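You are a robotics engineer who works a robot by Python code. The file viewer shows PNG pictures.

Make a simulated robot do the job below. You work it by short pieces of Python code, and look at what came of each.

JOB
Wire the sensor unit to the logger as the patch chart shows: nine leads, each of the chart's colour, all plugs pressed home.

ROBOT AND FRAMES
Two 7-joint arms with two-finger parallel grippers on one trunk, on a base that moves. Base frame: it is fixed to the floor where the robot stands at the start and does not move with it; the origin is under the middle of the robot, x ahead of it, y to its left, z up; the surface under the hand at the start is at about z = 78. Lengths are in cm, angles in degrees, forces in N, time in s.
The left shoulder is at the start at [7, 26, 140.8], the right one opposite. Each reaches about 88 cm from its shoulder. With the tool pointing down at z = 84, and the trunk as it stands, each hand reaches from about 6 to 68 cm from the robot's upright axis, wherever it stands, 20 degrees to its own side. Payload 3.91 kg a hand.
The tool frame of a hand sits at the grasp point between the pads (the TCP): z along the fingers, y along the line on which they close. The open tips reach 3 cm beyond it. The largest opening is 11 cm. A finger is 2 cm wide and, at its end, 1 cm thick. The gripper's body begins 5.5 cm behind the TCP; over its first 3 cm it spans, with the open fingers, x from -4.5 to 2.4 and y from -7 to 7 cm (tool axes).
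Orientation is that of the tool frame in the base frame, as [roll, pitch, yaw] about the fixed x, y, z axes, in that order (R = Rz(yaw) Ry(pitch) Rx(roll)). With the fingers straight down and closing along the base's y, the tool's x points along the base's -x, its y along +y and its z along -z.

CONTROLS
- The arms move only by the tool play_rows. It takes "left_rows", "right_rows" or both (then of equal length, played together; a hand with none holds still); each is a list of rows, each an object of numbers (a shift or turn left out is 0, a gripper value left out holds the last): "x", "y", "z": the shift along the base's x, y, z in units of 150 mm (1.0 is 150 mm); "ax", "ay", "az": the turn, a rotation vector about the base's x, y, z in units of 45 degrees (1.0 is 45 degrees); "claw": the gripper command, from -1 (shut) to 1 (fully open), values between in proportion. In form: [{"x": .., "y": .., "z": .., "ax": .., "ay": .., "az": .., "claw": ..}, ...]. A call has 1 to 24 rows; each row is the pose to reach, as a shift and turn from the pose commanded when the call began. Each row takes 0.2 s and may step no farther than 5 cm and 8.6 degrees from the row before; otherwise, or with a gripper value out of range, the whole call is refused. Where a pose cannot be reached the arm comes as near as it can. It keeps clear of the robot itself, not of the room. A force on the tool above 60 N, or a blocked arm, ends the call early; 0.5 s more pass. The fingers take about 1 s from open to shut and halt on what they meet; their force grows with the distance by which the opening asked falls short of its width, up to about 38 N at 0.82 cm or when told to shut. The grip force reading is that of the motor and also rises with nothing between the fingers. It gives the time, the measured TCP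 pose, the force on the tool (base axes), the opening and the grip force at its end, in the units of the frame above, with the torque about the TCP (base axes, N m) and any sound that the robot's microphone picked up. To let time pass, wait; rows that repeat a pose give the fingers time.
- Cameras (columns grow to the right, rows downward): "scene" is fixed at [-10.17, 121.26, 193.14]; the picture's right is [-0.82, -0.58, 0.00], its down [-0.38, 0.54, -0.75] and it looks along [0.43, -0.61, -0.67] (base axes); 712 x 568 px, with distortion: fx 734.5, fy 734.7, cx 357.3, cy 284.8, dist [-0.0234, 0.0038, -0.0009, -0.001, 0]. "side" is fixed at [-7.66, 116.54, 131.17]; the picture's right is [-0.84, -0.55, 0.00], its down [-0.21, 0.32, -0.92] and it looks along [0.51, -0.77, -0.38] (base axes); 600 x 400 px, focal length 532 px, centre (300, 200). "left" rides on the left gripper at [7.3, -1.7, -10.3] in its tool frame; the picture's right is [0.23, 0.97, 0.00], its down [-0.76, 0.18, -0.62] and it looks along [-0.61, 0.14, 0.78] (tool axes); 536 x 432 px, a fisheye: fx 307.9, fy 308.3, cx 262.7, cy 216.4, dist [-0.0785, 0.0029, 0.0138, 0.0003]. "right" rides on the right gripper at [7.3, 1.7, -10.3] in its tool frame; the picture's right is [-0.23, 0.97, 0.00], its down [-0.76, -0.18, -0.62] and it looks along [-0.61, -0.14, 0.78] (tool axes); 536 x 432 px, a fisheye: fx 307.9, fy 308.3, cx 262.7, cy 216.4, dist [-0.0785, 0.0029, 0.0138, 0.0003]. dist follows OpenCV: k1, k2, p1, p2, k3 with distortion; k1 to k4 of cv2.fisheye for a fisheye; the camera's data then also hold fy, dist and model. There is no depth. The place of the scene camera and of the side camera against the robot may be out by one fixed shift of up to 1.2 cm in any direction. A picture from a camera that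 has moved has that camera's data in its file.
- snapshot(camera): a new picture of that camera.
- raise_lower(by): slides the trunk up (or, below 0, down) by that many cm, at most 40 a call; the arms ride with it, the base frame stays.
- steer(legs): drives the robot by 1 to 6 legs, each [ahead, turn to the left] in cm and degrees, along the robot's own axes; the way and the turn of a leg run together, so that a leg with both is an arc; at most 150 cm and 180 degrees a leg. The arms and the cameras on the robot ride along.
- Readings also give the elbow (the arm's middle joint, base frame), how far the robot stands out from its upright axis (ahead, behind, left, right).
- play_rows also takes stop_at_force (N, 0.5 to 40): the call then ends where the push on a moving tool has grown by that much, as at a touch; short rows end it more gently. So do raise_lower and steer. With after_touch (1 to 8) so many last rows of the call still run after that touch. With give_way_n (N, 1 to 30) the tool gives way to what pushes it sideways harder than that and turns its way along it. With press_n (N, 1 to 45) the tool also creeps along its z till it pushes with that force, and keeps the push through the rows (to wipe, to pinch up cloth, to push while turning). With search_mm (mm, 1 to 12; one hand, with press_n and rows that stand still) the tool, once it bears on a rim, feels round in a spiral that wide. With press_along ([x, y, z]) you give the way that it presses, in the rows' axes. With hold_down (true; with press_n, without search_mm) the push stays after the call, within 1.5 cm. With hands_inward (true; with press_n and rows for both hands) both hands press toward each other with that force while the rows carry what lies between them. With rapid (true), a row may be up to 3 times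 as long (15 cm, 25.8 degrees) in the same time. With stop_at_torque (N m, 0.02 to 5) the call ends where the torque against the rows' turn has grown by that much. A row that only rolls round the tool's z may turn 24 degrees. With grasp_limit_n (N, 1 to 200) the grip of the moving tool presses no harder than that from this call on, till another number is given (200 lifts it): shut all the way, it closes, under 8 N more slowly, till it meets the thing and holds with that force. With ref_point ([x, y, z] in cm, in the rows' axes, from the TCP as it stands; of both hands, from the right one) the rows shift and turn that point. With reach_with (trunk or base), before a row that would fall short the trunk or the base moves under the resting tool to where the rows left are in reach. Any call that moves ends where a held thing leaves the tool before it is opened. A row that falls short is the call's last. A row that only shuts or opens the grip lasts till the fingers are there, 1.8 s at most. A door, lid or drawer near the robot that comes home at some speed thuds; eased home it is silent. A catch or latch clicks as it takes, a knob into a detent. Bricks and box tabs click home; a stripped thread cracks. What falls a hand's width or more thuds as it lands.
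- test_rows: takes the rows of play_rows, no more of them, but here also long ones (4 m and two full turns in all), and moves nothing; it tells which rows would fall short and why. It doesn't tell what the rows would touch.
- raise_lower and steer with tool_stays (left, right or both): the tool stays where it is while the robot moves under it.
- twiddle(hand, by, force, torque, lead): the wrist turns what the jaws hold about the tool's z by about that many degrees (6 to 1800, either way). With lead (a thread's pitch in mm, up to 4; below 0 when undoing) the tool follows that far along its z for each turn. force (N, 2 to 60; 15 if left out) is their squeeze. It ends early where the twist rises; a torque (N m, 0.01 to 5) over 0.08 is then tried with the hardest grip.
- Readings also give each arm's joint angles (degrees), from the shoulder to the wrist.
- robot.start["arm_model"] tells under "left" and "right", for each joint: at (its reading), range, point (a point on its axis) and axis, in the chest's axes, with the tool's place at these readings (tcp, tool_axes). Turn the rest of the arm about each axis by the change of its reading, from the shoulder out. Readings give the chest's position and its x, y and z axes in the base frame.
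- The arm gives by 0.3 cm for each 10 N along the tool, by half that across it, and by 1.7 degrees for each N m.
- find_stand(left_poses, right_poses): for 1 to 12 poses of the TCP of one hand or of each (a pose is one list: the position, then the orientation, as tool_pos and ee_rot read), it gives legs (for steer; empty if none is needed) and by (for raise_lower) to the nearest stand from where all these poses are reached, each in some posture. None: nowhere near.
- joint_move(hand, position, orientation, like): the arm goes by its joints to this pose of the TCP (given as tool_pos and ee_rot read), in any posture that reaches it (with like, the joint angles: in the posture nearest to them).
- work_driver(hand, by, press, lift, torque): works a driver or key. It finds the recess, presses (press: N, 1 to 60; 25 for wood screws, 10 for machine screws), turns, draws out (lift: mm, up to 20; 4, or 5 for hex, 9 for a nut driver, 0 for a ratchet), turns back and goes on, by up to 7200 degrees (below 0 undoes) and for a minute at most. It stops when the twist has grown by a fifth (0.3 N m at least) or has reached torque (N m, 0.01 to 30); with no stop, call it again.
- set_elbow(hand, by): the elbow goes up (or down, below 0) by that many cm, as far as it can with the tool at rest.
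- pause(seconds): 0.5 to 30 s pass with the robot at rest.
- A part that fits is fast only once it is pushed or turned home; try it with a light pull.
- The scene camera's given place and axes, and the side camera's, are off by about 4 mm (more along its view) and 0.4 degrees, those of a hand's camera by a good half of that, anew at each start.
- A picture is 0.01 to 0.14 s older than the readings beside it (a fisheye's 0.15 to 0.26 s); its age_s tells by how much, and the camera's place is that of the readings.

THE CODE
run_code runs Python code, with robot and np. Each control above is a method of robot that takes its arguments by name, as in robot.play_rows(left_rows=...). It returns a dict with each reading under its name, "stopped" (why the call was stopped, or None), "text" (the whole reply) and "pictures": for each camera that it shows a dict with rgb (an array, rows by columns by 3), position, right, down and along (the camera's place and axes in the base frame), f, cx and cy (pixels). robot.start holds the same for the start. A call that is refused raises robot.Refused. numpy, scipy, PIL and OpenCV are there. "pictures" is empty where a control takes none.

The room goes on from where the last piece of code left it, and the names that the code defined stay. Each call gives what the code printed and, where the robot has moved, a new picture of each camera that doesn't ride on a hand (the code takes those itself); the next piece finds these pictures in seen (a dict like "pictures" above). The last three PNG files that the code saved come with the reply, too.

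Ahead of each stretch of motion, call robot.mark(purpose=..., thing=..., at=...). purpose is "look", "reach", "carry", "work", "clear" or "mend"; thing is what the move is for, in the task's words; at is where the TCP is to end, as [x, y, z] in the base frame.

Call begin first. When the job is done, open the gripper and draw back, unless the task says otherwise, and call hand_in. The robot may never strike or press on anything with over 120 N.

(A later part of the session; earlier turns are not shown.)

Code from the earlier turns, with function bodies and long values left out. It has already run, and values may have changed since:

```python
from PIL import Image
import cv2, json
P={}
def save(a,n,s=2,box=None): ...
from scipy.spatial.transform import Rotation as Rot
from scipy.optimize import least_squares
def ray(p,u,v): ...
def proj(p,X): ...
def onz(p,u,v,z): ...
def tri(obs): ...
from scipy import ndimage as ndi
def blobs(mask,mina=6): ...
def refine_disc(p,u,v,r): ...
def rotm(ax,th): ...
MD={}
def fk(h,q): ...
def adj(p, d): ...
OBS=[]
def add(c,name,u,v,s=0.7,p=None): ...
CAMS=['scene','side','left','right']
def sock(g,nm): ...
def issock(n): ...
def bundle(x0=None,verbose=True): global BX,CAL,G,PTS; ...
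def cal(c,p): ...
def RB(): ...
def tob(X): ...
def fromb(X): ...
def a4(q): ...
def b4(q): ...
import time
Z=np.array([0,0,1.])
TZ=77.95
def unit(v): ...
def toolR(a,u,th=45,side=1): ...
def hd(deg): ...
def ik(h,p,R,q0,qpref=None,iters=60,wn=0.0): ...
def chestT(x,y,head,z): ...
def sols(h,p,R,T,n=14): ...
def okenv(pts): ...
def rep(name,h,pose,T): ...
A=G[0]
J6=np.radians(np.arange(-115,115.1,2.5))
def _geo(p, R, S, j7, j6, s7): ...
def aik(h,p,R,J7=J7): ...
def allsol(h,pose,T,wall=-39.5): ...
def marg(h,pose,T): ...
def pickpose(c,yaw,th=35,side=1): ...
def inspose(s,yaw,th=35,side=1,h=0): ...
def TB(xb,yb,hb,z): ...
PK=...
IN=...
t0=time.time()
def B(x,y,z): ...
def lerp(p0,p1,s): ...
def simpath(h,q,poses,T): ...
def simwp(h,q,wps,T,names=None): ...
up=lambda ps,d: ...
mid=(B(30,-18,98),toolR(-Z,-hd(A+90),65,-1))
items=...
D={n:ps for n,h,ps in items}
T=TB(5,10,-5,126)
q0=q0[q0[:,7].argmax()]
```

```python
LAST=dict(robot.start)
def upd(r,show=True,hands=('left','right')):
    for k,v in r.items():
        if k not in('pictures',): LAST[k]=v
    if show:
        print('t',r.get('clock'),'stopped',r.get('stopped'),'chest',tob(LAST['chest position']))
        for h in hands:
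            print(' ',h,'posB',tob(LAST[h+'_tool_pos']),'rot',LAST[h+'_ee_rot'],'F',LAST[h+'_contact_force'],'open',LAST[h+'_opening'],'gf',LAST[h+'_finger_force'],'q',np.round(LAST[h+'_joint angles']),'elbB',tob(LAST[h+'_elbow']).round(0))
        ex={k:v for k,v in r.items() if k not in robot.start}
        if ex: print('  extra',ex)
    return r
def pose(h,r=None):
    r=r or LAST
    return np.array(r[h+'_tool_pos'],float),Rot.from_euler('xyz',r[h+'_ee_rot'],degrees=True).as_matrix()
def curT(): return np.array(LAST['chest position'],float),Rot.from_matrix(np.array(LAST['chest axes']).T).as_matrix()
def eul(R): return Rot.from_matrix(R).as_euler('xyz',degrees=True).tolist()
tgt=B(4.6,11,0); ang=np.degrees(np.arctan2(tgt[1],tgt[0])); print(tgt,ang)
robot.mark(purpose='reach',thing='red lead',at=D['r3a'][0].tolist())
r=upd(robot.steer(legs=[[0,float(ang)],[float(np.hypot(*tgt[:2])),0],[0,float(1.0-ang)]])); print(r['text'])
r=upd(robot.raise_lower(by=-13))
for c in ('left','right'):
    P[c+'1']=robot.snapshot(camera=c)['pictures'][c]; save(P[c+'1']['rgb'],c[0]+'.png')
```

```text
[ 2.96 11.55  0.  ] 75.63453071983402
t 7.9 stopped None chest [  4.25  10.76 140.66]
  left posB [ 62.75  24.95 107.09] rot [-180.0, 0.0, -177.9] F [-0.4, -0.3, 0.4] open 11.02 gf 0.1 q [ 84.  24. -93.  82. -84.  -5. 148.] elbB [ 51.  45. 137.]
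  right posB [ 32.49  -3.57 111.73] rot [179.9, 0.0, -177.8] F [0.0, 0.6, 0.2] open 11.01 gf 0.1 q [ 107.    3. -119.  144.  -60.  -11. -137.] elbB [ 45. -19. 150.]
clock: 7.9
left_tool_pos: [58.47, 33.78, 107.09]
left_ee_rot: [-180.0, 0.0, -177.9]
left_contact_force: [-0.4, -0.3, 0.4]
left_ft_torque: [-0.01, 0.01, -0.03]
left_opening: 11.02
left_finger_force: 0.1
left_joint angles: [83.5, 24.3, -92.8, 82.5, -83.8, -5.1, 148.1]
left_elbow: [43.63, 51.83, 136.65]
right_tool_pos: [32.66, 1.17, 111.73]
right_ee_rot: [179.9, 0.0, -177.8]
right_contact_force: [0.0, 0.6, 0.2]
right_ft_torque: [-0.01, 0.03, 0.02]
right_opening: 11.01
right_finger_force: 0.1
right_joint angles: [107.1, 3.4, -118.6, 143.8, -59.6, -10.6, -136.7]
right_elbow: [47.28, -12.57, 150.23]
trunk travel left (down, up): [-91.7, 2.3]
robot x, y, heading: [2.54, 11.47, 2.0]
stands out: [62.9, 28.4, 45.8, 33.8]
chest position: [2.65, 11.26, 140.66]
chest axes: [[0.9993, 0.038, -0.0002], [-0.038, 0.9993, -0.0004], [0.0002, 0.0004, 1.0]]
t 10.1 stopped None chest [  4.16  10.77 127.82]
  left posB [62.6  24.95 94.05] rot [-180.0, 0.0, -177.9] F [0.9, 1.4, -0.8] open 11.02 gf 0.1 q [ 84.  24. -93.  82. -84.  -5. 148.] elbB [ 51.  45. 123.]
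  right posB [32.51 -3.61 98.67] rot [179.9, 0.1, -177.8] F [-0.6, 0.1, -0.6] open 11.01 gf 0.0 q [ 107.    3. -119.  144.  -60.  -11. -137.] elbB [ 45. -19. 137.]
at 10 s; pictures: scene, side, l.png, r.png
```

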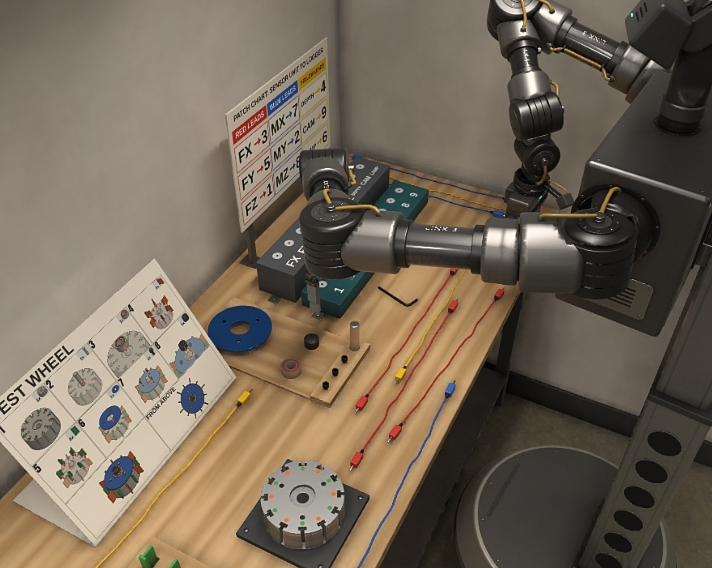

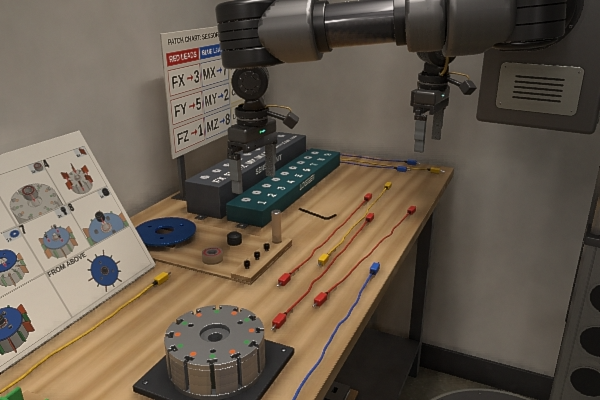

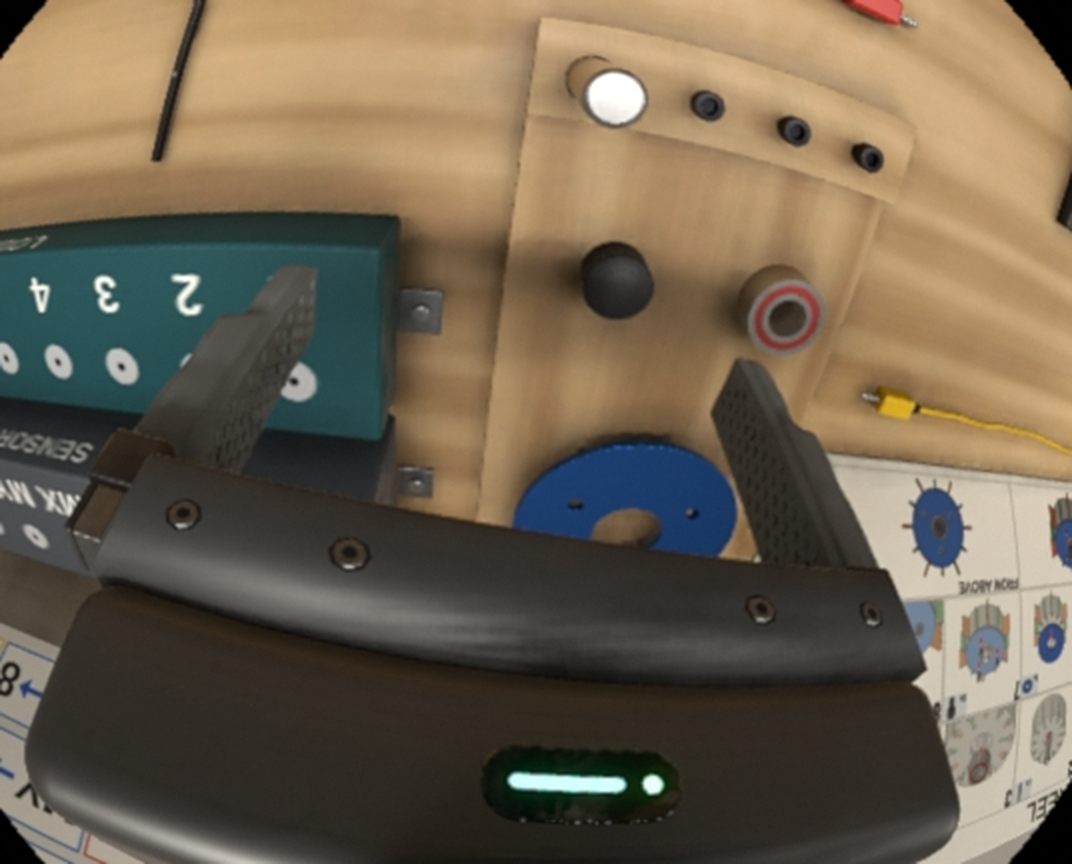

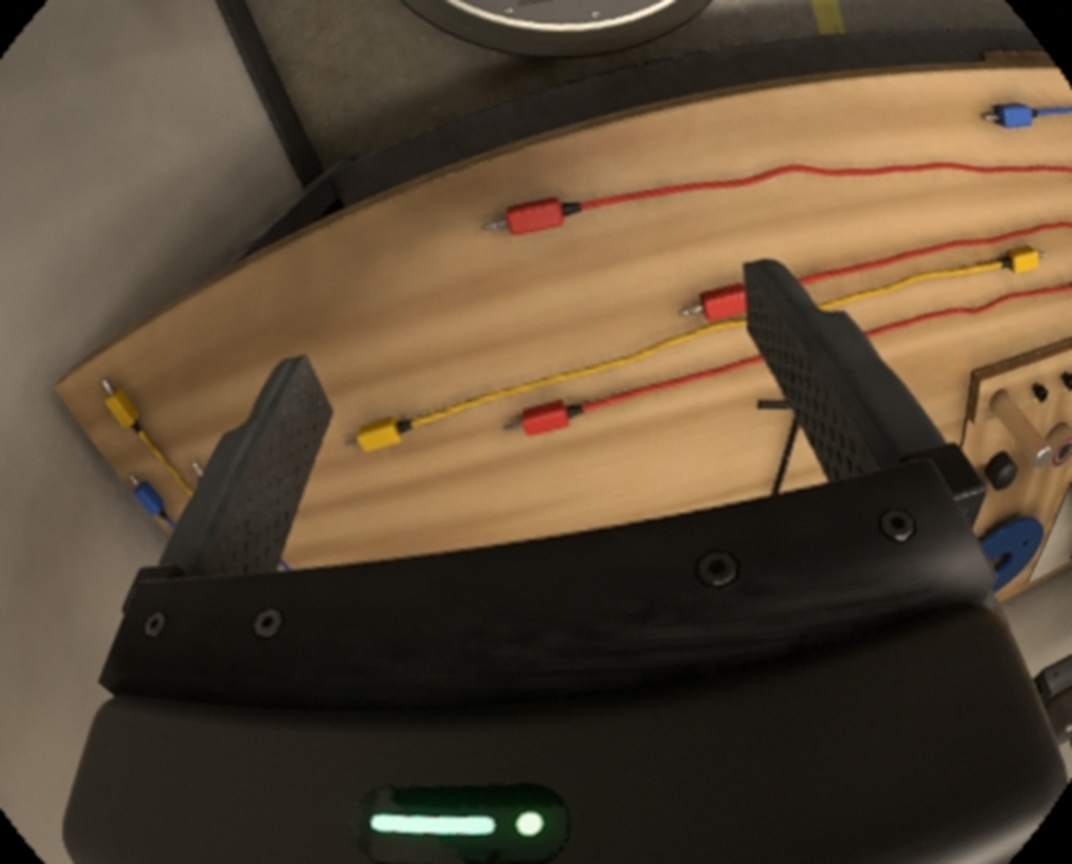

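```python
def h2(q): return (q[0]/2-.25,q[1]/2-.25)
for k,q in {'L3':(122,366),'L4':(58,361),'L1':(294,381),'shaft':(615,97),'hex1':(156,159),'y2a':(896,404)}.items(): add('left',k,*h2(q),0.6 if k[0]=='L' else 1.0,p=P['left1'])
for k,q in {'r3a':(535,216),'r1a':(545,418),'y1a':(379,434),'y1b':(1023,260),'b1a':(1014,115),'y3a':(122,408),'b3a':(148,498),'corner':(56,386),'hex2':(758,404)}.items(): add('right',k,*h2(q),0.8,p=P['right1'])
bundle(); print({k:tob(PTS[k]) for k in('r3a','r1a','y1a','r3b','b3a')})
def rep_j(h,q0,q1,T):
    for s in np.linspace(0,1,9):
        q=q0+(q1-q0)*s; p,R,pts,_=fk(h,q); pw=T[1]@p+T[0]; cam=pw+T[1]@R@np.array([7.3,0,-10.3])
        print('%.2f'%s,'tcp',tob(pw).round(0),'cam',tob(cam).round(0),'wr',tob(T[1]@pts[5]+T[0]).round(0),'elb',tob(T[1]@pts[3]+T[0]).round(0))
T=curT()
WAITR=inspose(B(48,-17,88),A+35,40,-1)
o=allsol('right',WAITR,T); print(o[np.argsort(o[:,6])].round(0))
q1=o[o[:,7].argmax(),:7]
rep_j('right',np.array(LAST['right_joint angles']),q1,T)
```

```text
rms 0.38012455469350814 worst [('right', 'corner', [-0.8, -1.9]), ('side', 'y2a', [-1.6, -1.5]), ('left', 'y2a', [-0.1, -1.3]), ('right', 'shaft', [-1.3, 0.4]), ('scene', 'y1a', [0.3, 1.2])]
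{'scene': array([ 0.03,  0.07, -0.07, -0.05,  0.02, -0.1 ]), 'side': array([-0.06, -0.  , -0.31, -0.07,  0.14, -0.06]), 'left': array([-0.04,  0.05, -0.37, -0.05,  0.04, -0.35]), 'right': array([-0.01, -0.05,  0.39,  0.18, -0.22, -0.01]), 'shift': array([-0.34,  1.01,  0.01])} [ 8.36  5.25 71.15  4.5  82.21 82.65  6.17 86.21]
{'r3a': array([34.94, -4.09, 78.66]), 'r1a': array([47.41, -7.74, 78.52]), 'y1a': array([ 45.04, -18.12,  78.66]), 'r3b': array([39.81, 42.52, 78.65]), 'b3a': array([ 44.15, -41.5 ,  78.49])}
[[   1.   33.    0.  125.  -69.  -33. -120.   15.   10.  -37.   96.   31.  -33.  106.]]
0.00 tcp [32. -4. 99.] cam [ 25.  -3. 109.] wr [ 32.  -4. 118.] elb [ 45. -19. 137.]
0.12 tcp [30.  5. 99.] cam [ 24.   3. 110.] wr [ 32.  -1. 117.] elb [ 46. -22. 130.]
0.25 tcp [ 30.  11. 102.] cam [ 25.   8. 113.] wr [ 32.   1. 118.] elb [ 45. -24. 122.]
0.38 tcp [ 33.  15. 105.] cam [ 28.   9. 116.] wr [ 34.   0. 118.] elb [ 42. -26. 114.]
0.50 tcp [ 37.  14. 107.] cam [ 33.   8. 117.] wr [ 36.  -2. 117.] elb [ 38. -28. 108.]
0.62 tcp [ 43.  10. 106.] cam [ 38.   5. 116.] wr [ 38.  -7. 114.] elb [ 32. -31. 102.]
0.75 tcp [ 47.   3. 102.] cam [ 42.  -2. 113.] wr [ 39. -12. 111.] elb [ 25. -33.  98.]
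0.88 tcp [48. -7. 97.] cam [ 44. -10. 108.] wr [ 38. -19. 107.] elb [ 18. -35.  96.]
1.00 tcp [ 46. -18.  91.] cam [ 43. -20. 103.] wr [ 34. -27. 103.] elb [ 10. -37.  96.]
at 10 s; pictures: none, as the robot has not moved
```

```python
aik.__defaults__=(np.radians(np.arange(-171,171.1,1.5)),)
def mj(s): return s**3*(10-15*s+6*s*s)
def ease(s,a=.25):
    s=np.clip(s,0,1); v=1/(1-a)
    f=lambda t: v*(t/2-a/(2*np.pi)*np.sin(np.pi*t/a))
    return f(s) if s<a else (1-f(1-s) if s>1-a else v*(s-a/2))
def curve(p0,p1,ctrl=(),rs=(0,1),rvia=None):
    cp=[p0[0]]+[np.array(c,float) for c in ctrl]+[p1[0]]
    def f(s):
        q=list(cp)
        while len(q)>1: q=[a*(1-s)+b*s for a,b in zip(q[:-1],q[1:])]
        t=float(np.clip((s-rs[0])/(rs[1]-rs[0]),0,1))
        if rs!=(0,1): t=.5*t+.5*t*t*(3-2*t)
        if rvia is None: R=lerp(p0,p1,t)[1]
        else:
            m=(p0[0],rvia); R=lerp(lerp(p0,m,t),lerp(m,p1,t),t)[1]
        return q[0],R
    return f
def sample(f,n,e=ease): return [f(e(k/n)) for k in range(1,n+1)]
def steps_ok(p0,ps,vmax=4.9,wmax=8.5):
    a=[p0]+ps
    return all(np.linalg.norm(x[0]-y[0])<vmax and np.degrees(Rot.from_matrix(x[1]@y[1].T).magnitude())<wmax for x,y in zip(a[:-1],a[1:]))
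def mkrows(h,ps,op=None,p0=None):
    p0=p0 or pose(h); rows=[]
    for i,(p,R) in enumerate(ps):
        d=(p-p0[0])/15; w=np.degrees(Rot.from_matrix(R@p0[1].T).as_rotvec())/45
        r=dict(x=d[0],y=d[1],z=d[2],ax=w[0],ay=w[1],az=w[2]); r={k:float(v) for k,v in r.items()}
        if op is not None:
            o=op[i] if hasattr(op,'__len__') else op
            if o is not None: r['claw']=float(np.clip(o/5.5-1,-1,1))
        rows.append(r)
    return rows
def plan(n=None,vmax=4.0,**fs):
    ns=range(3,25) if n is None else [n]
    for k in ns:
        ps={h:sample(f,k) for h,f in fs.items()}
        if all(steps_ok(pose(h),ps[h],vmax if n is None and k<24 else 4.9) for h in ps): return ps
    raise Exception('too long')
def check(ps):
    T=curT()
    for h in ps:
        o=simpath(h,np.array(LAST[h+'_joint angles']),ps[h],T); rng=MD[h]['rng']
        print('sim',h,len(o),'q',o[-1][0].round(0),'err %.1f'%max(x[1] for x in o),'marg %.0f'%min(np.minimum(x[0]-rng[:,0],rng[:,1]-x[0]).min() for x in o),'elb',o[-1][2][3].round(0),'minY %.0f minZ %.0f'%(min(x[2][3:6,1].min() for x in o),min(x[2][3,2] for x in o)))
    t=robot.test_rows(**{h+'_rows':mkrows(h,ps[h]) for h in ps})['text']; print('test:',t)
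    return t.strip()=='every row is in reach'
def run(ps,op={},show=True,**kw):
    return upd(robot.play_rows(**{h+'_rows':mkrows(h,ps[h],op.get(h)) for h in ps},**kw),show,tuple(ps))
def back(ps,d): return ps[0]-ps[1][:,2]*d,ps[1]
def snap(c): 
    p=robot.snapshot(camera=c)['pictures'][c]; p['tool']={h:pose(h) for h in('left','right')}; return p
WAITR=inspose(B(52,-13,88),A+22,40,-1)
o=allsol('right',WAITR,T); print(o[np.argsort(o[:,6])].round(0))
k=o[o[:,9]>-34]; q1=k[k[:,7].argmax(),:7]
rep_j('right',np.array(LAST['right_joint angles']),q1,T)
```

```text
[[   5.   14.    3.  124.  -73.  -55. -120.   11.   13.  -26.   92.   33.  -26.  104.]
 [   5.   20.   -3.  125.  -67.  -54. -119.   17.   13.  -29.   93.   33.  -26.  104.]
 [   6.   25.  -10.  125.  -59.  -53. -117.   19.   13.  -32.   94.   33.  -26.  104.]
 [   8.   31.  -17.  125.  -52.  -53. -115.   19.   14.  -35.   96.   33.  -26.  104.]
 [  10.   36.  -24.  125.  -46.  -52. -114.   19.   14.  -38.   97.   34.  -26.  104.]
 [  10.  -21.    8.  124.   84.  -98.   58.    0.   19.   -4.   93.   37.  -12.  106.]]
0.00 tcp [32. -4. 99.] cam [ 25.  -3. 109.] wr [ 32.  -4. 118.] elb [ 45. -19. 137.]
0.12 tcp [30.  6. 99.] cam [ 24.   4. 110.] wr [ 32.  -0. 117.] elb [ 46. -21. 130.]
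0.25 tcp [ 30.  13. 102.] cam [ 24.   9. 112.] wr [ 32.   2. 117.] elb [ 45. -23. 122.]
0.38 tcp [ 33.  17. 106.] cam [ 27.  12. 116.] wr [ 33.   2. 117.] elb [ 43. -24. 115.]
0.50 tcp [ 38.  17. 108.] cam [ 32.  12. 118.] wr [ 35.   1. 117.] elb [ 39. -26. 108.]
0.62 tcp [ 44.  14. 108.] cam [ 38.   9. 118.] wr [ 37.  -3. 115.] elb [ 34. -28. 103.]
0.75 tcp [ 49.   7. 104.] cam [ 44.   3. 115.] wr [ 39.  -7. 112.] elb [ 28. -29.  98.]
0.88 tcp [51. -3. 98.] cam [ 47.  -5. 110.] wr [ 38. -13. 108.] elb [ 21. -31.  95.]
1.00 tcp [ 50. -14.  91.] cam [ 47. -15. 103.] wr [ 36. -19. 103.] elb [ 13. -32.  94.]
at 10 s; pictures: none, as the robot has not moved
```

```python
robot.mark(purpose='reach',thing='red lead',at=WAITR[0].tolist())
upd(robot.joint_move(hand='right',position=WAITR[0].tolist(),orientation=eul(WAITR[1]),like=q1.tolist()))
g=pickpose(PTS['r3a'],A-90,35,-1); pre=back(g,6.5)
p0=pose('left')
ps=plan(left=curve(p0,pre,[B(50,14,99)])); check(ps)
P['right2']=snap('right'); save(P['right2']['rgb'],'r.png')
```

```text
t 14.0 stopped None chest [  4.24  10.78 127.72]
  left posB [62.68 24.85 94.1 ] rot [-180.0, 0.0, -177.9] F [-0.7, 0.5, -0.6] open 11.02 gf 0.1 q [ 84.  24. -93.  82. -84.  -5. 148.] elbB [ 51.  45. 124.]
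  right posB [ 49.77 -13.95  90.99] rot [179.9, -50.2, 30.5] F [0.5, -0.8, -1.5] open 11.01 gf 0.1 q [   6.   27.  -12.  125.  -57.  -53. -117.] elbB [ 13. -33.  94.]
sim left 15 q [ 57.  13. -95. 117. -50. -40.  85.] err 0.0 marg 0 elb [ 46.  38. 107.] minY 12 minZ 107
test: every row is in reach
at 14 s; pictures: scene, side, r.png
```

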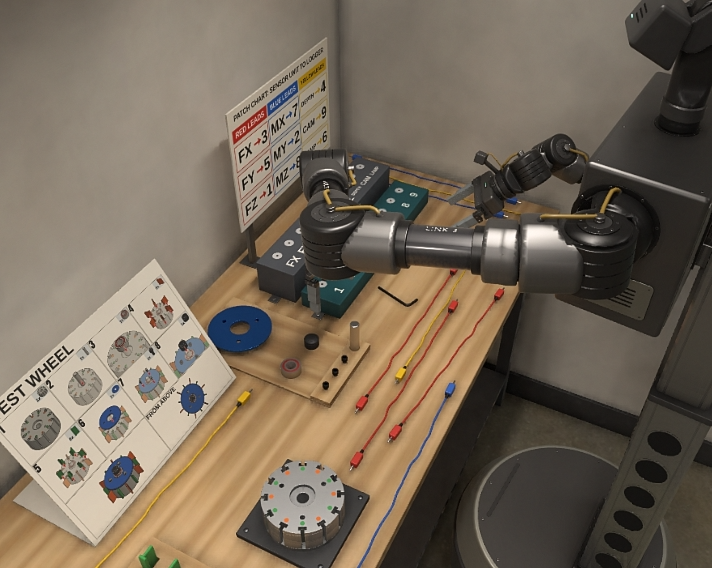

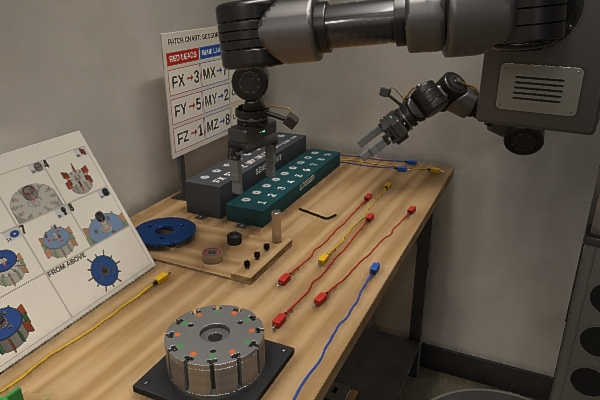

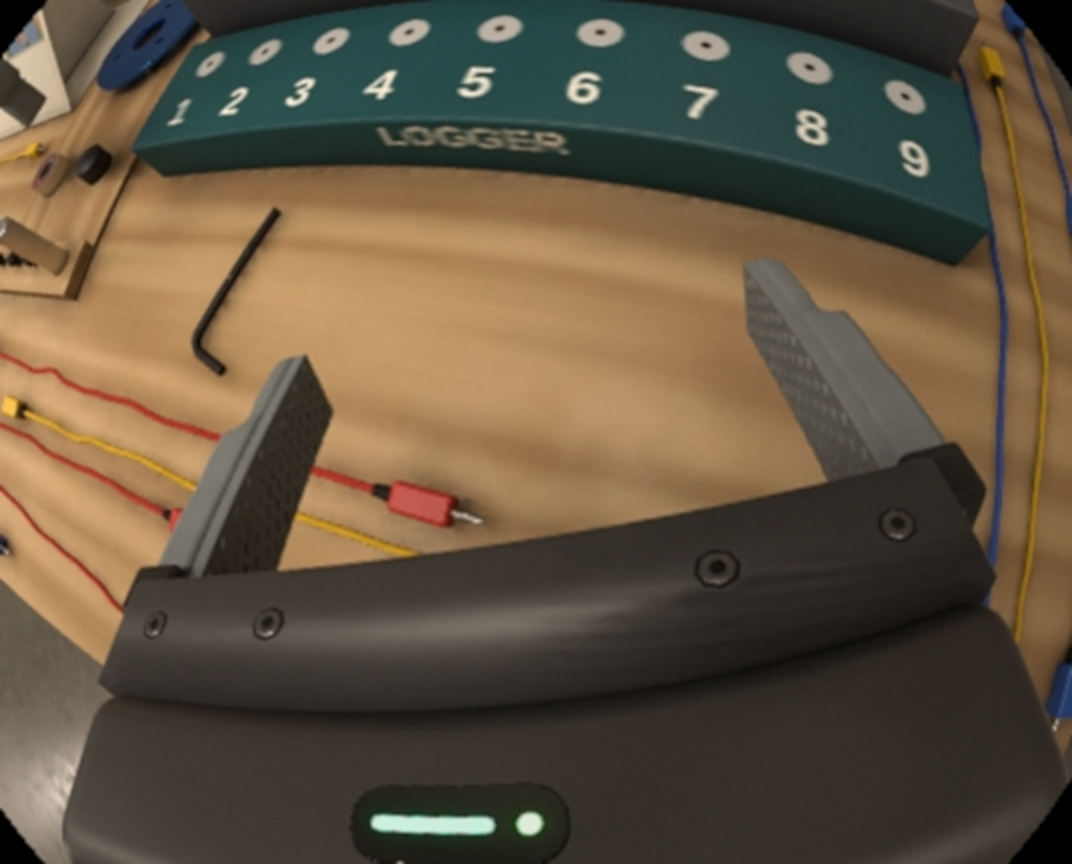

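```python
def add_discs(c,p,names,show=True,s=0.4):
    pc=cal(c,p); n=0; out=[]
    for nm in names:
        X=sock(G,nm); u,v=proj(pc,X); rad=max(np.linalg.norm(proj(pc,X+d)-[u,v]) for d in ([1.15,0,0],[0,1.15,0]))
        r=int(rad*1.25+3); H,W=p['rgb'].shape[:2]
        if not(r<u<W-r-2 and r<v<H-r-2): continue
        q=refine_disc(p,u,v,r)
        if q is None: continue
        th=np.linspace(0,2*np.pi,48,endpoint=False); ring=proj(pc,X+1.15*np.c_[np.cos(th),np.sin(th),0*th]).astype(np.float32)
        m=cv2.moments(ring); cc=np.array([m['m10'],m['m01']])/m['m00']
        uv=np.array(q[:2])-(cc-[u,v]); out.append((nm,(uv-[u,v]).round(1).tolist(),round(float(np.sqrt(q[2]/m['m00'])*1.15),2)))
        OBS.append((c,p,nm,uv[0],uv[1],s))
    if show: print(out)
add_discs('right',P['right2'],['L%d'%i for i in range(1,10)])
for k,q in {'r1a':(420,503),'hex1':(277,210),'hex2':(222,371)}.items(): add('right',k,*h2(q),0.8,p=P['right2'])
bundle()
g=pickpose(PTS['r3a'],A-90,35,-1); pre=back(g,6.5)
ps=plan(left=curve(pose('left'),pre,[B(50,14,99)]))
robot.mark(purpose='reach',thing='red lead',at=g[0].tolist())
n=len(ps['left']); run(ps,{'left':np.linspace(11,3.8,n)})
P['left2']=snap('left'); save(P['left2']['rgb'],'l.png')
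```

```text
[('L1', [-1.7, -0.3], 1.21), ('L2', [-2.1, -0.3], 1.2), ('L3', [-2.4, -0.3], 1.19), ('L4', [-2.7, -0.4], 1.18), ('L6', [-3.1, -0.8], 1.18), ('L7', [-2.9, -0.9], 1.18), ('L8', [-2.6, -1.0], 1.19), ('L9', [-2.1, -1.0], 1.19)]
rms 0.384482804358418 worst [('right', 'corner', [-0.8, -2.1]), ('side', 'y2a', [-1.7, -1.5]), ('right', 'shaft', [-1.3, 0.4]), ('left', 'y2a', [-0.1, -1.3]), ('scene', 'corner', [-1.2, -1.0])]
{'scene': array([ 0.05,  0.09, -0.04, -0.06,  0.  , -0.09]), 'side': array([-0.07, -0.03, -0.3 , -0.06,  0.12, -0.05]), 'left': array([ 0.03,  0.1 , -0.45, -0.04,  0.09, -0.33]), 'right': array([ 0.11, -0.04,  0.36,  0.14, -0.15, -0.05]), 'shift': array([-0.32,  0.93,  0.  ])} [ 8.34  5.24 71.09  4.63 82.32 82.58  6.3  86.32]
t 17.3 stopped None chest [  4.31  10.82 127.83]
  left posB [34.94  1.21 86.31] rot [-179.8, 35.0, 98.7] F [-0.5, 0.3, 0.3] open 3.77 gf 0.1 q [  64.   12. -105.  118.  -41.  -39.   87.] elbB [ 48.  38. 110.]
  extra {"left joints allow a turn about the tool's z of": [270.0, -90.0]}
at 17 s; pictures: scene, side, l.png
```

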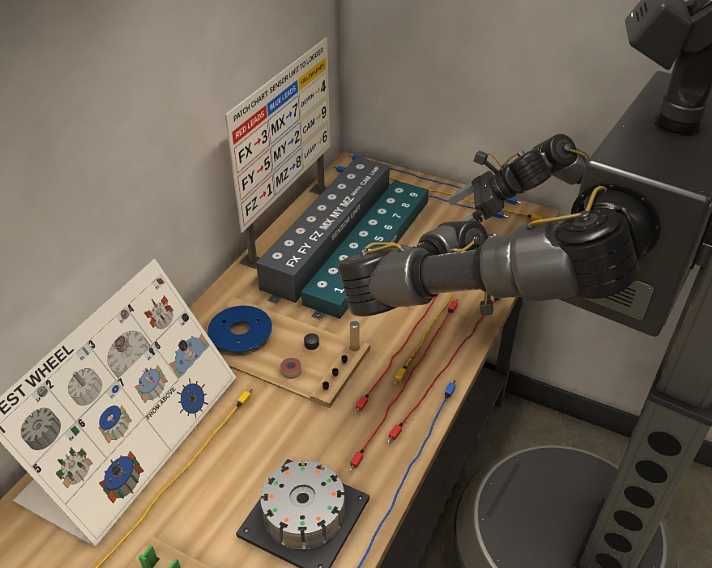

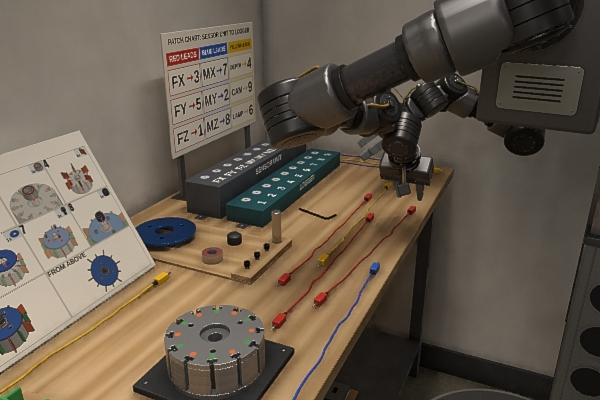

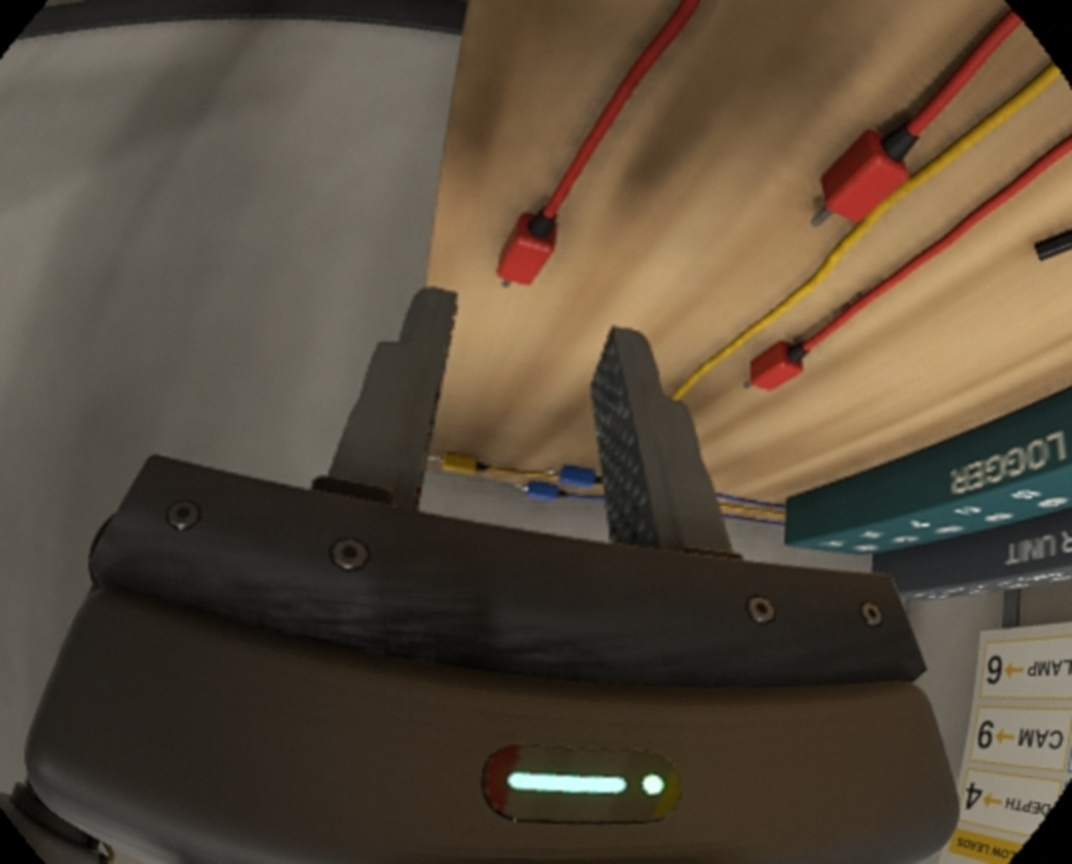

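```python
DIRS=np.array([[np.cos(t),np.sin(t)] for t in np.linspace(0,2*np.pi,24,endpoint=False)])
def colscore(a,col):
    a=a.astype(float); r,g,b=a[...,0],a[...,1],a[...,2]; s=r+g+b+25
    if col=='r': return (r-g*1.25)/s
    if col=='b': return (b-r)/s
    if col=='y': return (np.minimum(r*.85,g)-b*1.6)/s
def outline(p,uv,rad,col,th=None,ret=False,openr=0.16):
    H,W=p['rgb'].shape[:2]; r=int(rad*1.5+4); x0,y0=max(0,int(uv[0])-r),max(0,int(uv[1])-r)
    sub=p['rgb'][y0:int(uv[1])+r+1,x0:int(uv[0])+r+1]; K=4
    big=cv2.resize(sub,None,fx=K,fy=K,interpolation=cv2.INTER_CUBIC); s=colscore(big,col)
    hi=np.percentile(s,96); lo=np.percentile(s,50)
    m=s>(th if th is not None else lo+.45*(hi-lo))
    k=max(1,int(rad*K*openr)); mo=cv2.morphologyEx(m.astype(np.uint8),cv2.MORPH_OPEN,cv2.getStructuringElement(cv2.MORPH_ELLIPSE,(2*k+1,2*k+1)))
    lab,n=ndi.label(mo)
    if n==0: return None
    c=np.array([(uv[1]-y0+.5)*K,(uv[0]-x0+.5)*K]); cm=ndi.center_of_mass(mo,lab,range(1,n+1)); ar=ndi.sum(mo,lab,range(1,n+1))
    i=int(np.argmin([np.linalg.norm(np.array(q)-c)-np.sqrt(a_)*.7 for q,a_ in zip(cm,ar)]))+1
    mm=ndi.binary_dilation(lab==i,iterations=max(1,k//2),mask=m)
    ys,xs=np.nonzero(mm); pts=np.c_[x0+(xs+.5)/K-.5,y0+(ys+.5)/K-.5]
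    return (pts@DIRS.T).max(0)+.5/K
DIM=np.array([2.6,1.5,1.3,.15])
SG=np.array([[i,j,k] for i in(-1,1) for j in(-1,1) for k in(-1,1)],float)
def support(pc,c,Rp,dim=None):
    dim=DIM if dim is None else dim
    V=c+(SG*(dim[:3]/2-dim[3]))@Rp.T; uv=proj(pc,V); rr=dim[3]*pc['f']/np.linalg.norm(V-pc['position'],axis=1)
    return (uv@DIRS.T+rr[:,None]).max(0)
def flatR(yaw,pitch=0): return Rot.from_euler('ZY',[yaw,pitch],degrees=True).as_matrix()
def prad(pc,c): return 1.5*pc['f']/np.linalg.norm(c-pc['position'])
def draw(c,p,plugs,name,s=6,half=45,extra=(),center=None):
    pc=cal(c,p); u,v=proj(pc,plugs[0][0] if center is None else center); x0,y0=int(u)-half,int(v)-half
    im=np.array(Image.fromarray(p['rgb']).crop((x0,y0,x0+2*half,y0+2*half)).resize((2*half*s,2*half*s),Image.LANCZOS))
    f=lambda X:tuple(np.round((proj(pc,X)-[x0,y0]+.5)*s-.5).astype(int).tolist())
    for cc,Rp in plugs:
        V=cc+(SG*DIM[:3]/2)@Rp.T
        for i in range(8):
            for j in range(i):
                if np.abs(SG[i]-SG[j]).sum()==2: cv2.line(im,f(V[i]),f(V[j]),(0,255,0),1,cv2.LINE_AA)
        cv2.circle(im,f(cc+Rp[:,0]*(DIM[0]/2+PIN)),3,(0,255,255),1); cv2.circle(im,f(cc-Rp[:,0]*(DIM[0]/2+.7)),3,(255,0,255),1)
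    for X in extra: cv2.drawMarker(im,f(X),(0,120,255),cv2.MARKER_CROSS,12,1)
    if name: Image.fromarray(im).save(name)
    return im
PIN=1.2
views=[('right','right1','r3a'),('right','right1','r1a'),('right','right2','r1a'),('left','left2','r3a'),('left','left2','r2a'),('left','left2','r1a'),('right','right','r3a'),('right','right','r1a'),('right','right','r2a')]
dat=[]
for c,k,n in views:
    pc=cal(c,P[k]); dat.append((c,P[k],n,outline(P[k],proj(pc,PTS[n]),prad(pc,PTS[n]),'r')))
nm=['r3a','r1a','r2a']
def res(x):
    r=[]
    for i,(c,p,n,o) in enumerate(dat):
        j=nm.index(n); q=x[5+3*j:8+3*j]; r+=list(support(cal(c,p),np.array([q[0],q[1],x[4]]),flatR(q[2]),x[:4])-o+DIRS@x[14+2*i:16+2*i])
    return np.r_[r,x[14:]*1.0,(x[3]-.15)*20]
x=np.r_[DIM,78.6,np.ravel([[*PTS[n][:2],A-90] for n in nm]),np.zeros(2*len(dat))]
s=least_squares(res,x,loss='soft_l1',f_scale=.5); x=s.x; print(x[:5],x[5:14].reshape(3,3),x[14:].reshape(-1,2),np.abs(s.fun).mean())
DIM=x[:4].copy(); PL={n:(np.array([*x[5+3*j:7+3*j],x[4]]),flatR(x[7+3*j])) for j,n in enumerate(nm)}
ims=[draw(c,P[k],[PL[n]],None,5,36) for c,k,n in views[:6]]
Image.fromarray(np.vstack([np.hstack(ims[:3]),np.hstack(ims[3:])])).save('a.png')
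```

```text
[ 2.85  1.38  1.33  0.36 78.94] [[ 35.09   1.09 -87.  ]
 [ 47.87  -0.71 -82.9 ]
 [ 41.62  10.74 -82.86]] [[ 0.4  -0.12]
 [ 0.56 -0.87]
 [ 1.33 -1.88]
 [-0.16 -0.19]
 [-0.13  0.56]
 [-1.39 -0.8 ]
 [ 0.66  0.48]
 [ 0.72 -0.21]
 [ 0.43  0.38]] 0.47937973025955777
at 17 s; pictures: a.png
```

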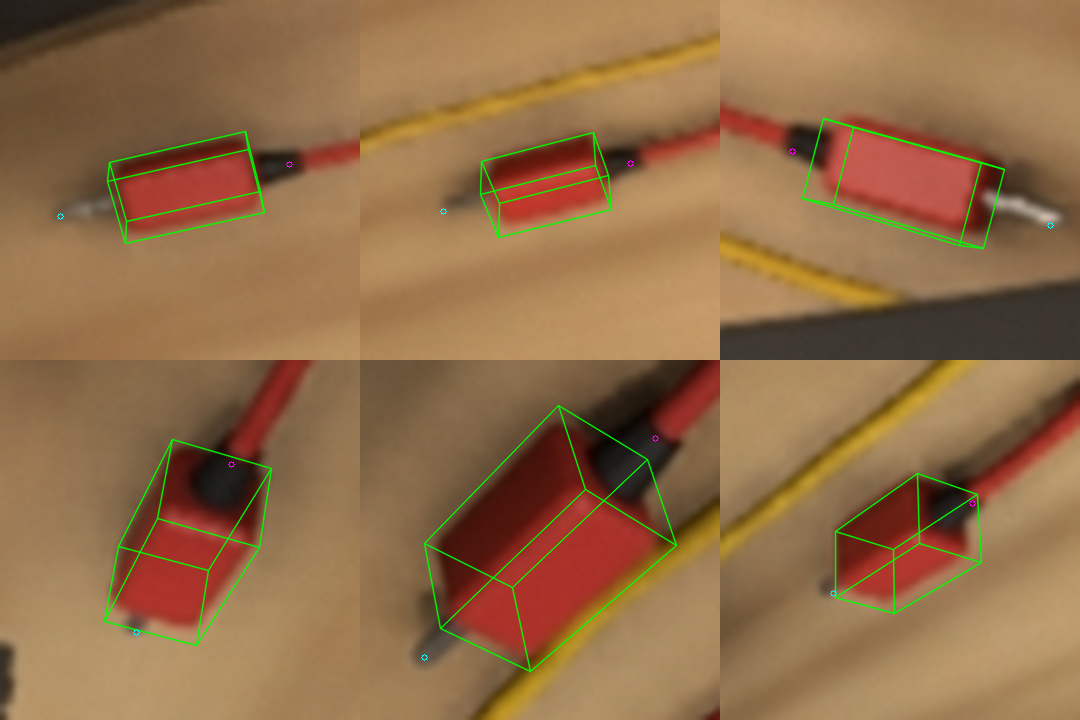

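```python
def tip_over(c,p,tool,op,s=8,half=28):
    ims=[]
    for sg in(-1,1):
        pts=[tool[0]+tool[1]@np.array([x,sg*(op/2+dy),z]) for x,dy,z in((1,0,3),(-1,0,3),(1,1,3),(1,0,0))]
        ims.append(draw(c,p,[],None,s,half,pts,center=pts[0]))
        print(c,sg,(proj(cal(c,p),pts[0])).astype(int)-half)
    return np.hstack(ims)
P['left']['tool']={h:pose(h,robot.start) for h in('left','right')}; P['right']['tool']=P['left']['tool']
Image.fromarray(np.vstack([tip_over('left',P['left'],P['left']['tool']['left'],11.02),tip_over('left',P['left2'],P['left2']['tool']['left'],3.77),tip_over('right',P['right2'],P['right2']['tool']['right'],11.01)])).save('a.png')
for c,k in(('left','left'),('left','left2'),('right','right'),('right','right2')):
    p=P[k]; t=p['tool'][c]; print(k,t[1].T@(p['position']-t[0]),np.round(t[1].T@p['along'],4).tolist(),np.round(t[1].T@p['right'],4).tolist())
```

```text
left -1 [132 104]
left 1 [336 147]
left -1 [202 115]
left 1 [276 131]
right -1 [127 148]
right 1 [343 104]
left [  7.43  -1.72 -10.39] [-0.605, 0.1403, 0.7838] [0.2268, 0.9739, 0.0008]
left2 [  7.37  -1.75 -10.35] [-0.6058, 0.1386, 0.7834] [0.225, 0.9743, 0.0015]
right [  7.13   1.69 -10.3 ] [-0.608, -0.1383, 0.7817] [-0.2256, 0.9742, -0.0032]
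right2 [  7.44   1.58 -10.32] [-0.6064, -0.1402, 0.7827] [-0.2269, 0.9739, -0.0013]
at 17 s; pictures: a.png
```

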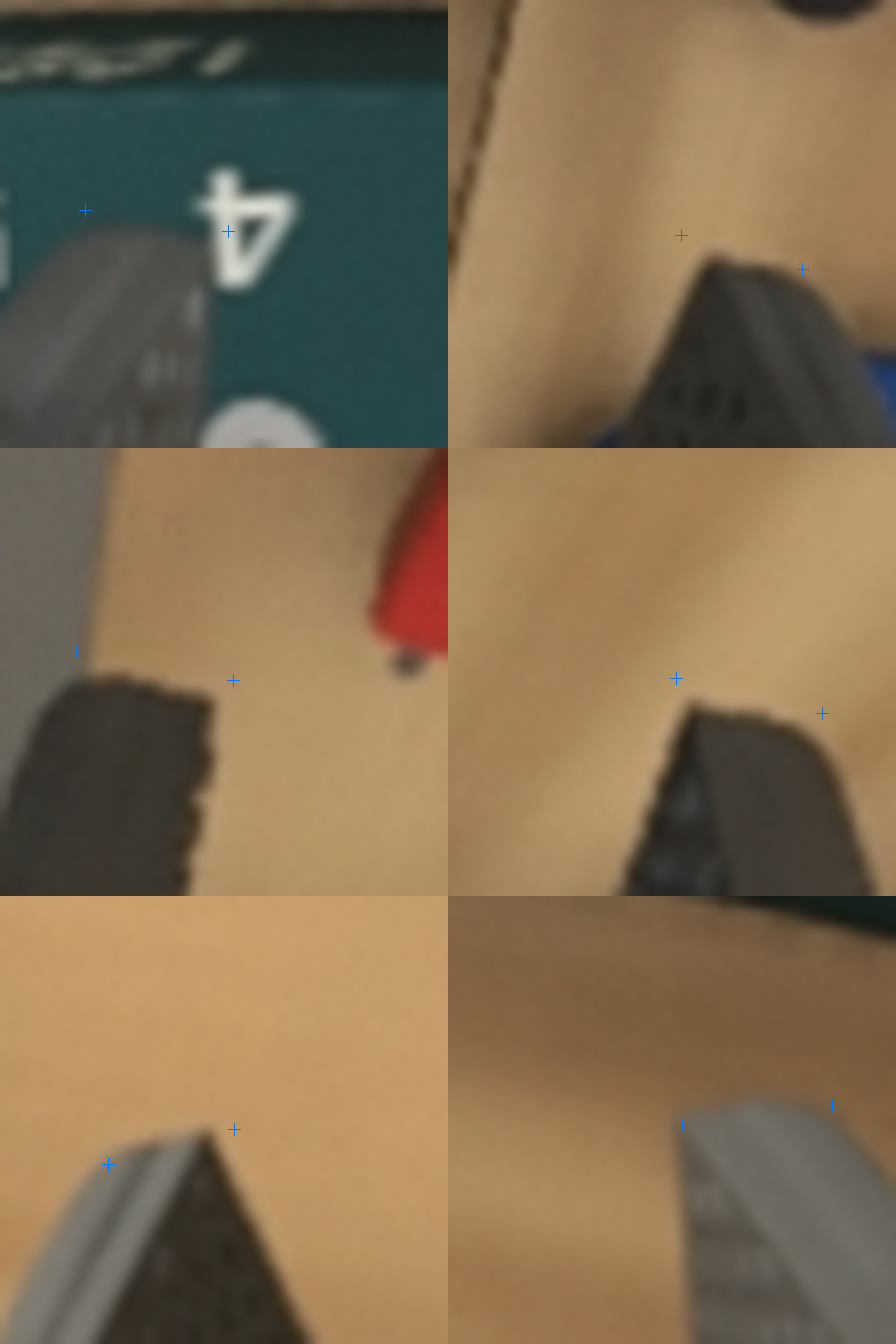

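```python
def mount(h):
    s=1 if h=='left' else -1; pos=np.array([7.32,-1.7*s,-10.32]); al=unit([-.606,.140*s,.783]); rt_=unit([.2255*s,.9742,0]); rt_=unit(rt_-al*(al@rt_))
    return pos,np.array([rt_,np.cross(al,rt_),al]).T
def campic(h,p,tool):
    pos,Cm=mount(h); q=dict(p); q['position']=tool[0]+tool[1]@pos; q['right'],q['down'],q['along']=(tool[1]@Cm).T; return q
def tool_from_cam(h,p):
    pos,Cm=mount(h); Cw=Rot.from_matrix(np.array([p['right'],p['down'],p['along']],float).T).as_matrix(); R=Cw@Cm.T
    return p['position']-R@pos,R
def fuse(h,p,tool):
    t=lerp(tool,tool_from_cam(h,p),.5); q=campic(h,p,t); p.update(q); p['own']=t
for k,h in(('left','left'),('right','right'),('left2','left'),('right2','right')): fuse(h,P[k],P[k]['tool'][h])
fuse('left',P['left1'],(np.array(fromb([62.6,24.95,94.05])),Rot.from_euler('xyz',[-180,0,-177.9],degrees=True).as_matrix()))
fuse('right',P['right1'],(np.array(fromb([32.51,-3.61,98.67])),Rot.from_euler('xyz',[179.9,.1,-177.8],degrees=True).as_matrix()))
r=robot.snapshot(camera='left'); print([k for k in r]); print(r.get('left_tool_pos'),LAST['left_tool_pos'],r['pictures']['left']['position'],P['left2']['position'])
def snap(c):
    p=robot.snapshot(camera=c)['pictures'][c]
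    if c in('left','right'): fuse(c,p,pose(c))
    return p
ims=[]
SCR={'left':[(183,514),(349,553),(761,609),(871,613)],'right':[(154,624),(268,622),(717,567),(897,524)]}
for h,k in(('left','left2'),('right','right2')):
    row=[]
    for q in SCR[h]:
        u,v=q[0]//2,q[1]//2; row.append(np.array(Image.fromarray(P[k]['rgb']).crop((u-14,v-14,u+14,v+14)).resize((280,280),Image.LANCZOS)))
        print(h,u-14,v-14)
    ims.append(np.hstack(row))
Image.fromarray(np.clip(np.vstack(ims)*1.8,0,255).astype(np.uint8)).save('a.png')
```

```text
['stopped', 'text', 'taken', 'pictures']
None [34.39, 6.27, 86.31] [30.88 17.85 90.57] [30.91 17.83 90.57]
left 77 243
left 160 262
left 366 290
left 421 292
right 63 298
right 120 297
right 344 269
right 434 248
at 17 s; pictures: a.png
```

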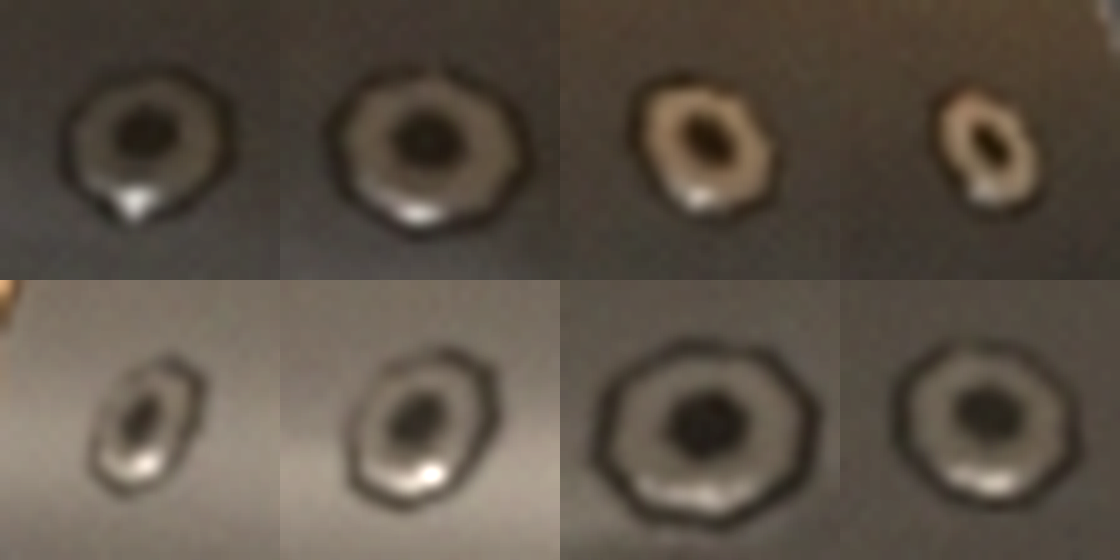

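```python
f10=lambda o,q,i,j:(o[0]+(q[0]-280*i+.5)/10-.5,o[1]+(q[1]-280*j+.5)/10-.5)
SO={'left':[f10(o,q,i,0) for i,(o,q) in enumerate(zip([(77,243),(160,262),(366,290),(421,292)],[(148,133),(426,140),(707,139),(991,144)]))],
    'right':[f10(o,q,i,1) for i,(o,q) in enumerate(zip([(63,298),(120,297),(344,269),(434,248)],[(142,419),(417,419),(707,425),(988,414)]))]}
f8=lambda o,q,i,j:(o[0]+(q[0]-448*i+.5)/8-.5,o[1]+(q[1]-448*j+.5)/8-.5)
FO=[('left',-1,11.02,f8((132,104),(210,246),0,0)),('left',1,11.02,f8((336,147),(712,252),1,0)),('left',-1,3.77,f8((202,115),(216,696),0,1)),('left',1,3.77,f8((276,131),(692,699),1,1)),('right',-1,11.01,f8((127,148),(211,1128),0,2)),('right',1,11.01,f8((343,104),(674,1112),1,2))]
SIL=[(c,p,n,o) for c,p,n,o in dat]
I0=(np.zeros(3),np.eye(3)); HP={h:campic(h,{k:v for k,v in P[h].items() if k!='rgb'},I0) for h in('left','right')}
ST={}
def bundle(verbose=True):
    global CAL,G,PTS,DIM,PL,ZC,PD
    snames=sorted({s[2] for s in SIL})
    names=sorted({o[2] for o in OBS if not issock(o[2]) and o[2] not in snames}); names=[n for n in names if sum(o[2]==n for o in OBS)>1]
    pics={}
    for o in OBS+SIL:
        if o[0] in('left','right'): pics.setdefault(id(o[1]),o[1])
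    blk={'scene':CAL['scene'],'side':CAL['side'],'left':CAL['left'],'right':CAL['right'],'shift':CAL['shift'],'G':G,'dim':DIM,'zc':[78.7],'scr':[1.9,-6.3,5.5,3.],'fin':[1,0,3]}
    for n in names: blk[n]=PTS[n] if n in PTS else tri([(o[1],o[3],o[4]) for o in OBS if o[2]==n])[0]
    for n in snames: blk['p'+n]=[*PL[n][0][:2],np.degrees(np.arctan2(PL[n][1][1,0],PL[n][1][0,0]))]
    for k in pics: blk[k]=np.zeros(6)
    sl={};x=[]
    for k,v in blk.items():
        v=ST.get(k,v); sl[k]=slice(len(x),len(x)+len(v)); x+=list(v)
    use=[o for o in OBS if issock(o[2]) or o[2] in names or o[2] in snames]
    grp={}
    for o in use: grp.setdefault(id(o[1]),[]).append(o)
    def res(x,lab=None):
        g=lambda k:x[sl[k]]; r=[];cache={}
        def cam(c,p):
            if id(p) not in cache:
                q=adj(p,g(c)+(g(id(p)) if id(p) in pics else 0))
                if c in('scene','side'): q['position']=q['position']+g('shift')
                cache[id(p)]=q
            return cache[id(p)]
        pc=lambda n:np.array([*g('p'+n)[:2],g('zc')[0]])
        for os_ in grp.values():
            X=np.array([sock(g('G'),o[2]) if issock(o[2]) else (pc(o[2]) if o[2] in snames else g(o[2])) for o in os_])
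            e=(np.atleast_2d(proj(cam(os_[0][0],os_[0][1]),X))-np.array([o[3:5] for o in os_]))/np.array([[o[5]*(1 if issock(o[2]) else 1.4)] for o in os_]); r.append(e.ravel())
            if lab is not None: lab+=[(o[0],o[2],ee.round(1).tolist()) for o,ee in zip(os_,e) if np.abs(ee).max()>2]
        for c,p,n,o in SIL: r.append((support(cam(c,p),pc(n),flatR(g('p'+n)[2]),g('dim'))-o)/1.3)
        sx,sz,y1,y2=g('scr'); fx,fd,fz=g('fin'); hc={h:adj(HP[h],g(h)) for h in HP}
        for h in HP:
            e=(proj(hc[h],[[sx,y,sz] for y in(-y1,-y2,y2,y1)])-np.array(SO[h])).ravel()/.4; r.append(e)
            if lab is not None: lab.append((h,'scr',e.round(1).tolist()))
        for h,sg,op,uv in FO:
            e=(proj(hc[h],[fx,sg*(op/2+fd),fz])-uv)/.6; r.append(e)
            if lab is not None: lab.append((h,'fin',e.round(1).tolist()))
        r.append((g('fin')-[1,0,3])/[.08,.1,.1])
        for k,c in enumerate(CAMS):
            f=1 if k<2 else .6; r+= [g(c)[:3]/(np.array([.25,.25,.45])*f),g(c)[3:]/(.3*f)]
        r.append(g('shift')/.6); r.append([(g('dim')[3]-.25)/.05,(g('dim')[1]-g('dim')[2])/.05])
        for k in pics: r.append(g(k)/np.array([.05]*3+[.07]*3))
        return np.concatenate(r)
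    s=least_squares(res,np.array(x,float),loss='soft_l1',f_scale=2,max_nfev=15); x=s.x
    for k in sl: ST[k]=x[sl[k]].copy()
    CAL={c:ST[c] for c in CAMS+['shift']}; G=ST['G']; DIM=ST['dim']; ZC=ST['zc'][0]
    for n in names: PTS[n]=ST[n]
    for n in snames: PL[n]=(np.array([*ST['p'+n][:2],ZC]),flatR(ST['p'+n][2])); PTS[n]=PL[n][0]
    if verbose:
        lab=[];res(x,lab); print(lab); print(CAL); print('G',G,'dim',DIM,'zc',ZC,'scr',ST['scr'],'fin',ST['fin']); print('pic',np.array([ST[k] for k in pics]).round(2))
t0=time.time(); bundle(); print(time.time()-t0); print(ST['pr3a'],ST['pr1a'],ST['pr2a'],PTS['corner'],PTS['hex1'],PTS['hex2'])
ims=[draw(c,P[k],[PL[n]],None,5,36) for c,k,n in views[:6]]
Image.fromarray(np.vstack([np.hstack(ims[:3]),np.hstack(ims[3:])])).save('a.png')
```

```text
[('left', 'scr', [-1.2, 0.9, -0.1, 0.3, -0.5, -0.9, -1.2, -1.2]), ('right', 'scr', [0.3, -1.4, -0.0, -0.6, 0.6, 0.3, 0.7, 1.0]), ('left', 'fin', [2.8, -0.7]), ('left', 'fin', [0.3, 0.1]), ('left', 'fin', [0.8, 0.3]), ('left', 'fin', [2.1, 0.8]), ('right', 'fin', [-1.8, -0.1]), ('right', 'fin', [-0.9, 0.9])]
{'scene': array([ 0.05,  0.08, -0.04, -0.05,  0.03, -0.07]), 'side': array([-0.07, -0.02, -0.3 , -0.06,  0.15, -0.04]), 'left': array([-0.13, -0.03, -0.51, -0.07,  0.23, -0.3 ]), 'right': array([ 0.19, -0.03,  0.22,  0.03, -0.3 ,  0.02]), 'shift': array([-0.32,  0.93, -0.  ])}
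G [ 8.32  5.24 71.01  4.57 82.33 82.52  6.23 86.31] dim [2.83 1.35 1.34 0.32] zc 78.7557251062786 scr [ 2.03 -6.28  4.87  2.67] fin [0.92 0.14 3.05]
pic [[ 0.03  0.01 -0.03  0.   -0.02 -0.02]
 [-0.03 -0.    0.03 -0.01 -0.04  0.  ]
 [ 0.03  0.06  0.01 -0.04  0.02 -0.03]
 [-0.06 -0.01  0.01  0.01 -0.05 -0.01]
 [-0.06 -0.01  0.03 -0.03 -0.01 -0.  ]
 [ 0.15 -0.02 -0.06 -0.    0.08  0.02]]
9.635501861572266
[ 35.13   1.11 -87.  ] [ 47.92  -0.71 -82.9 ] [ 41.73  10.8  -82.86] [ 37.63 -38.11  77.97] [59.45 14.89 78.1 ] [49.87 13.17 78.07]
at 17 s; pictures: a.png
```

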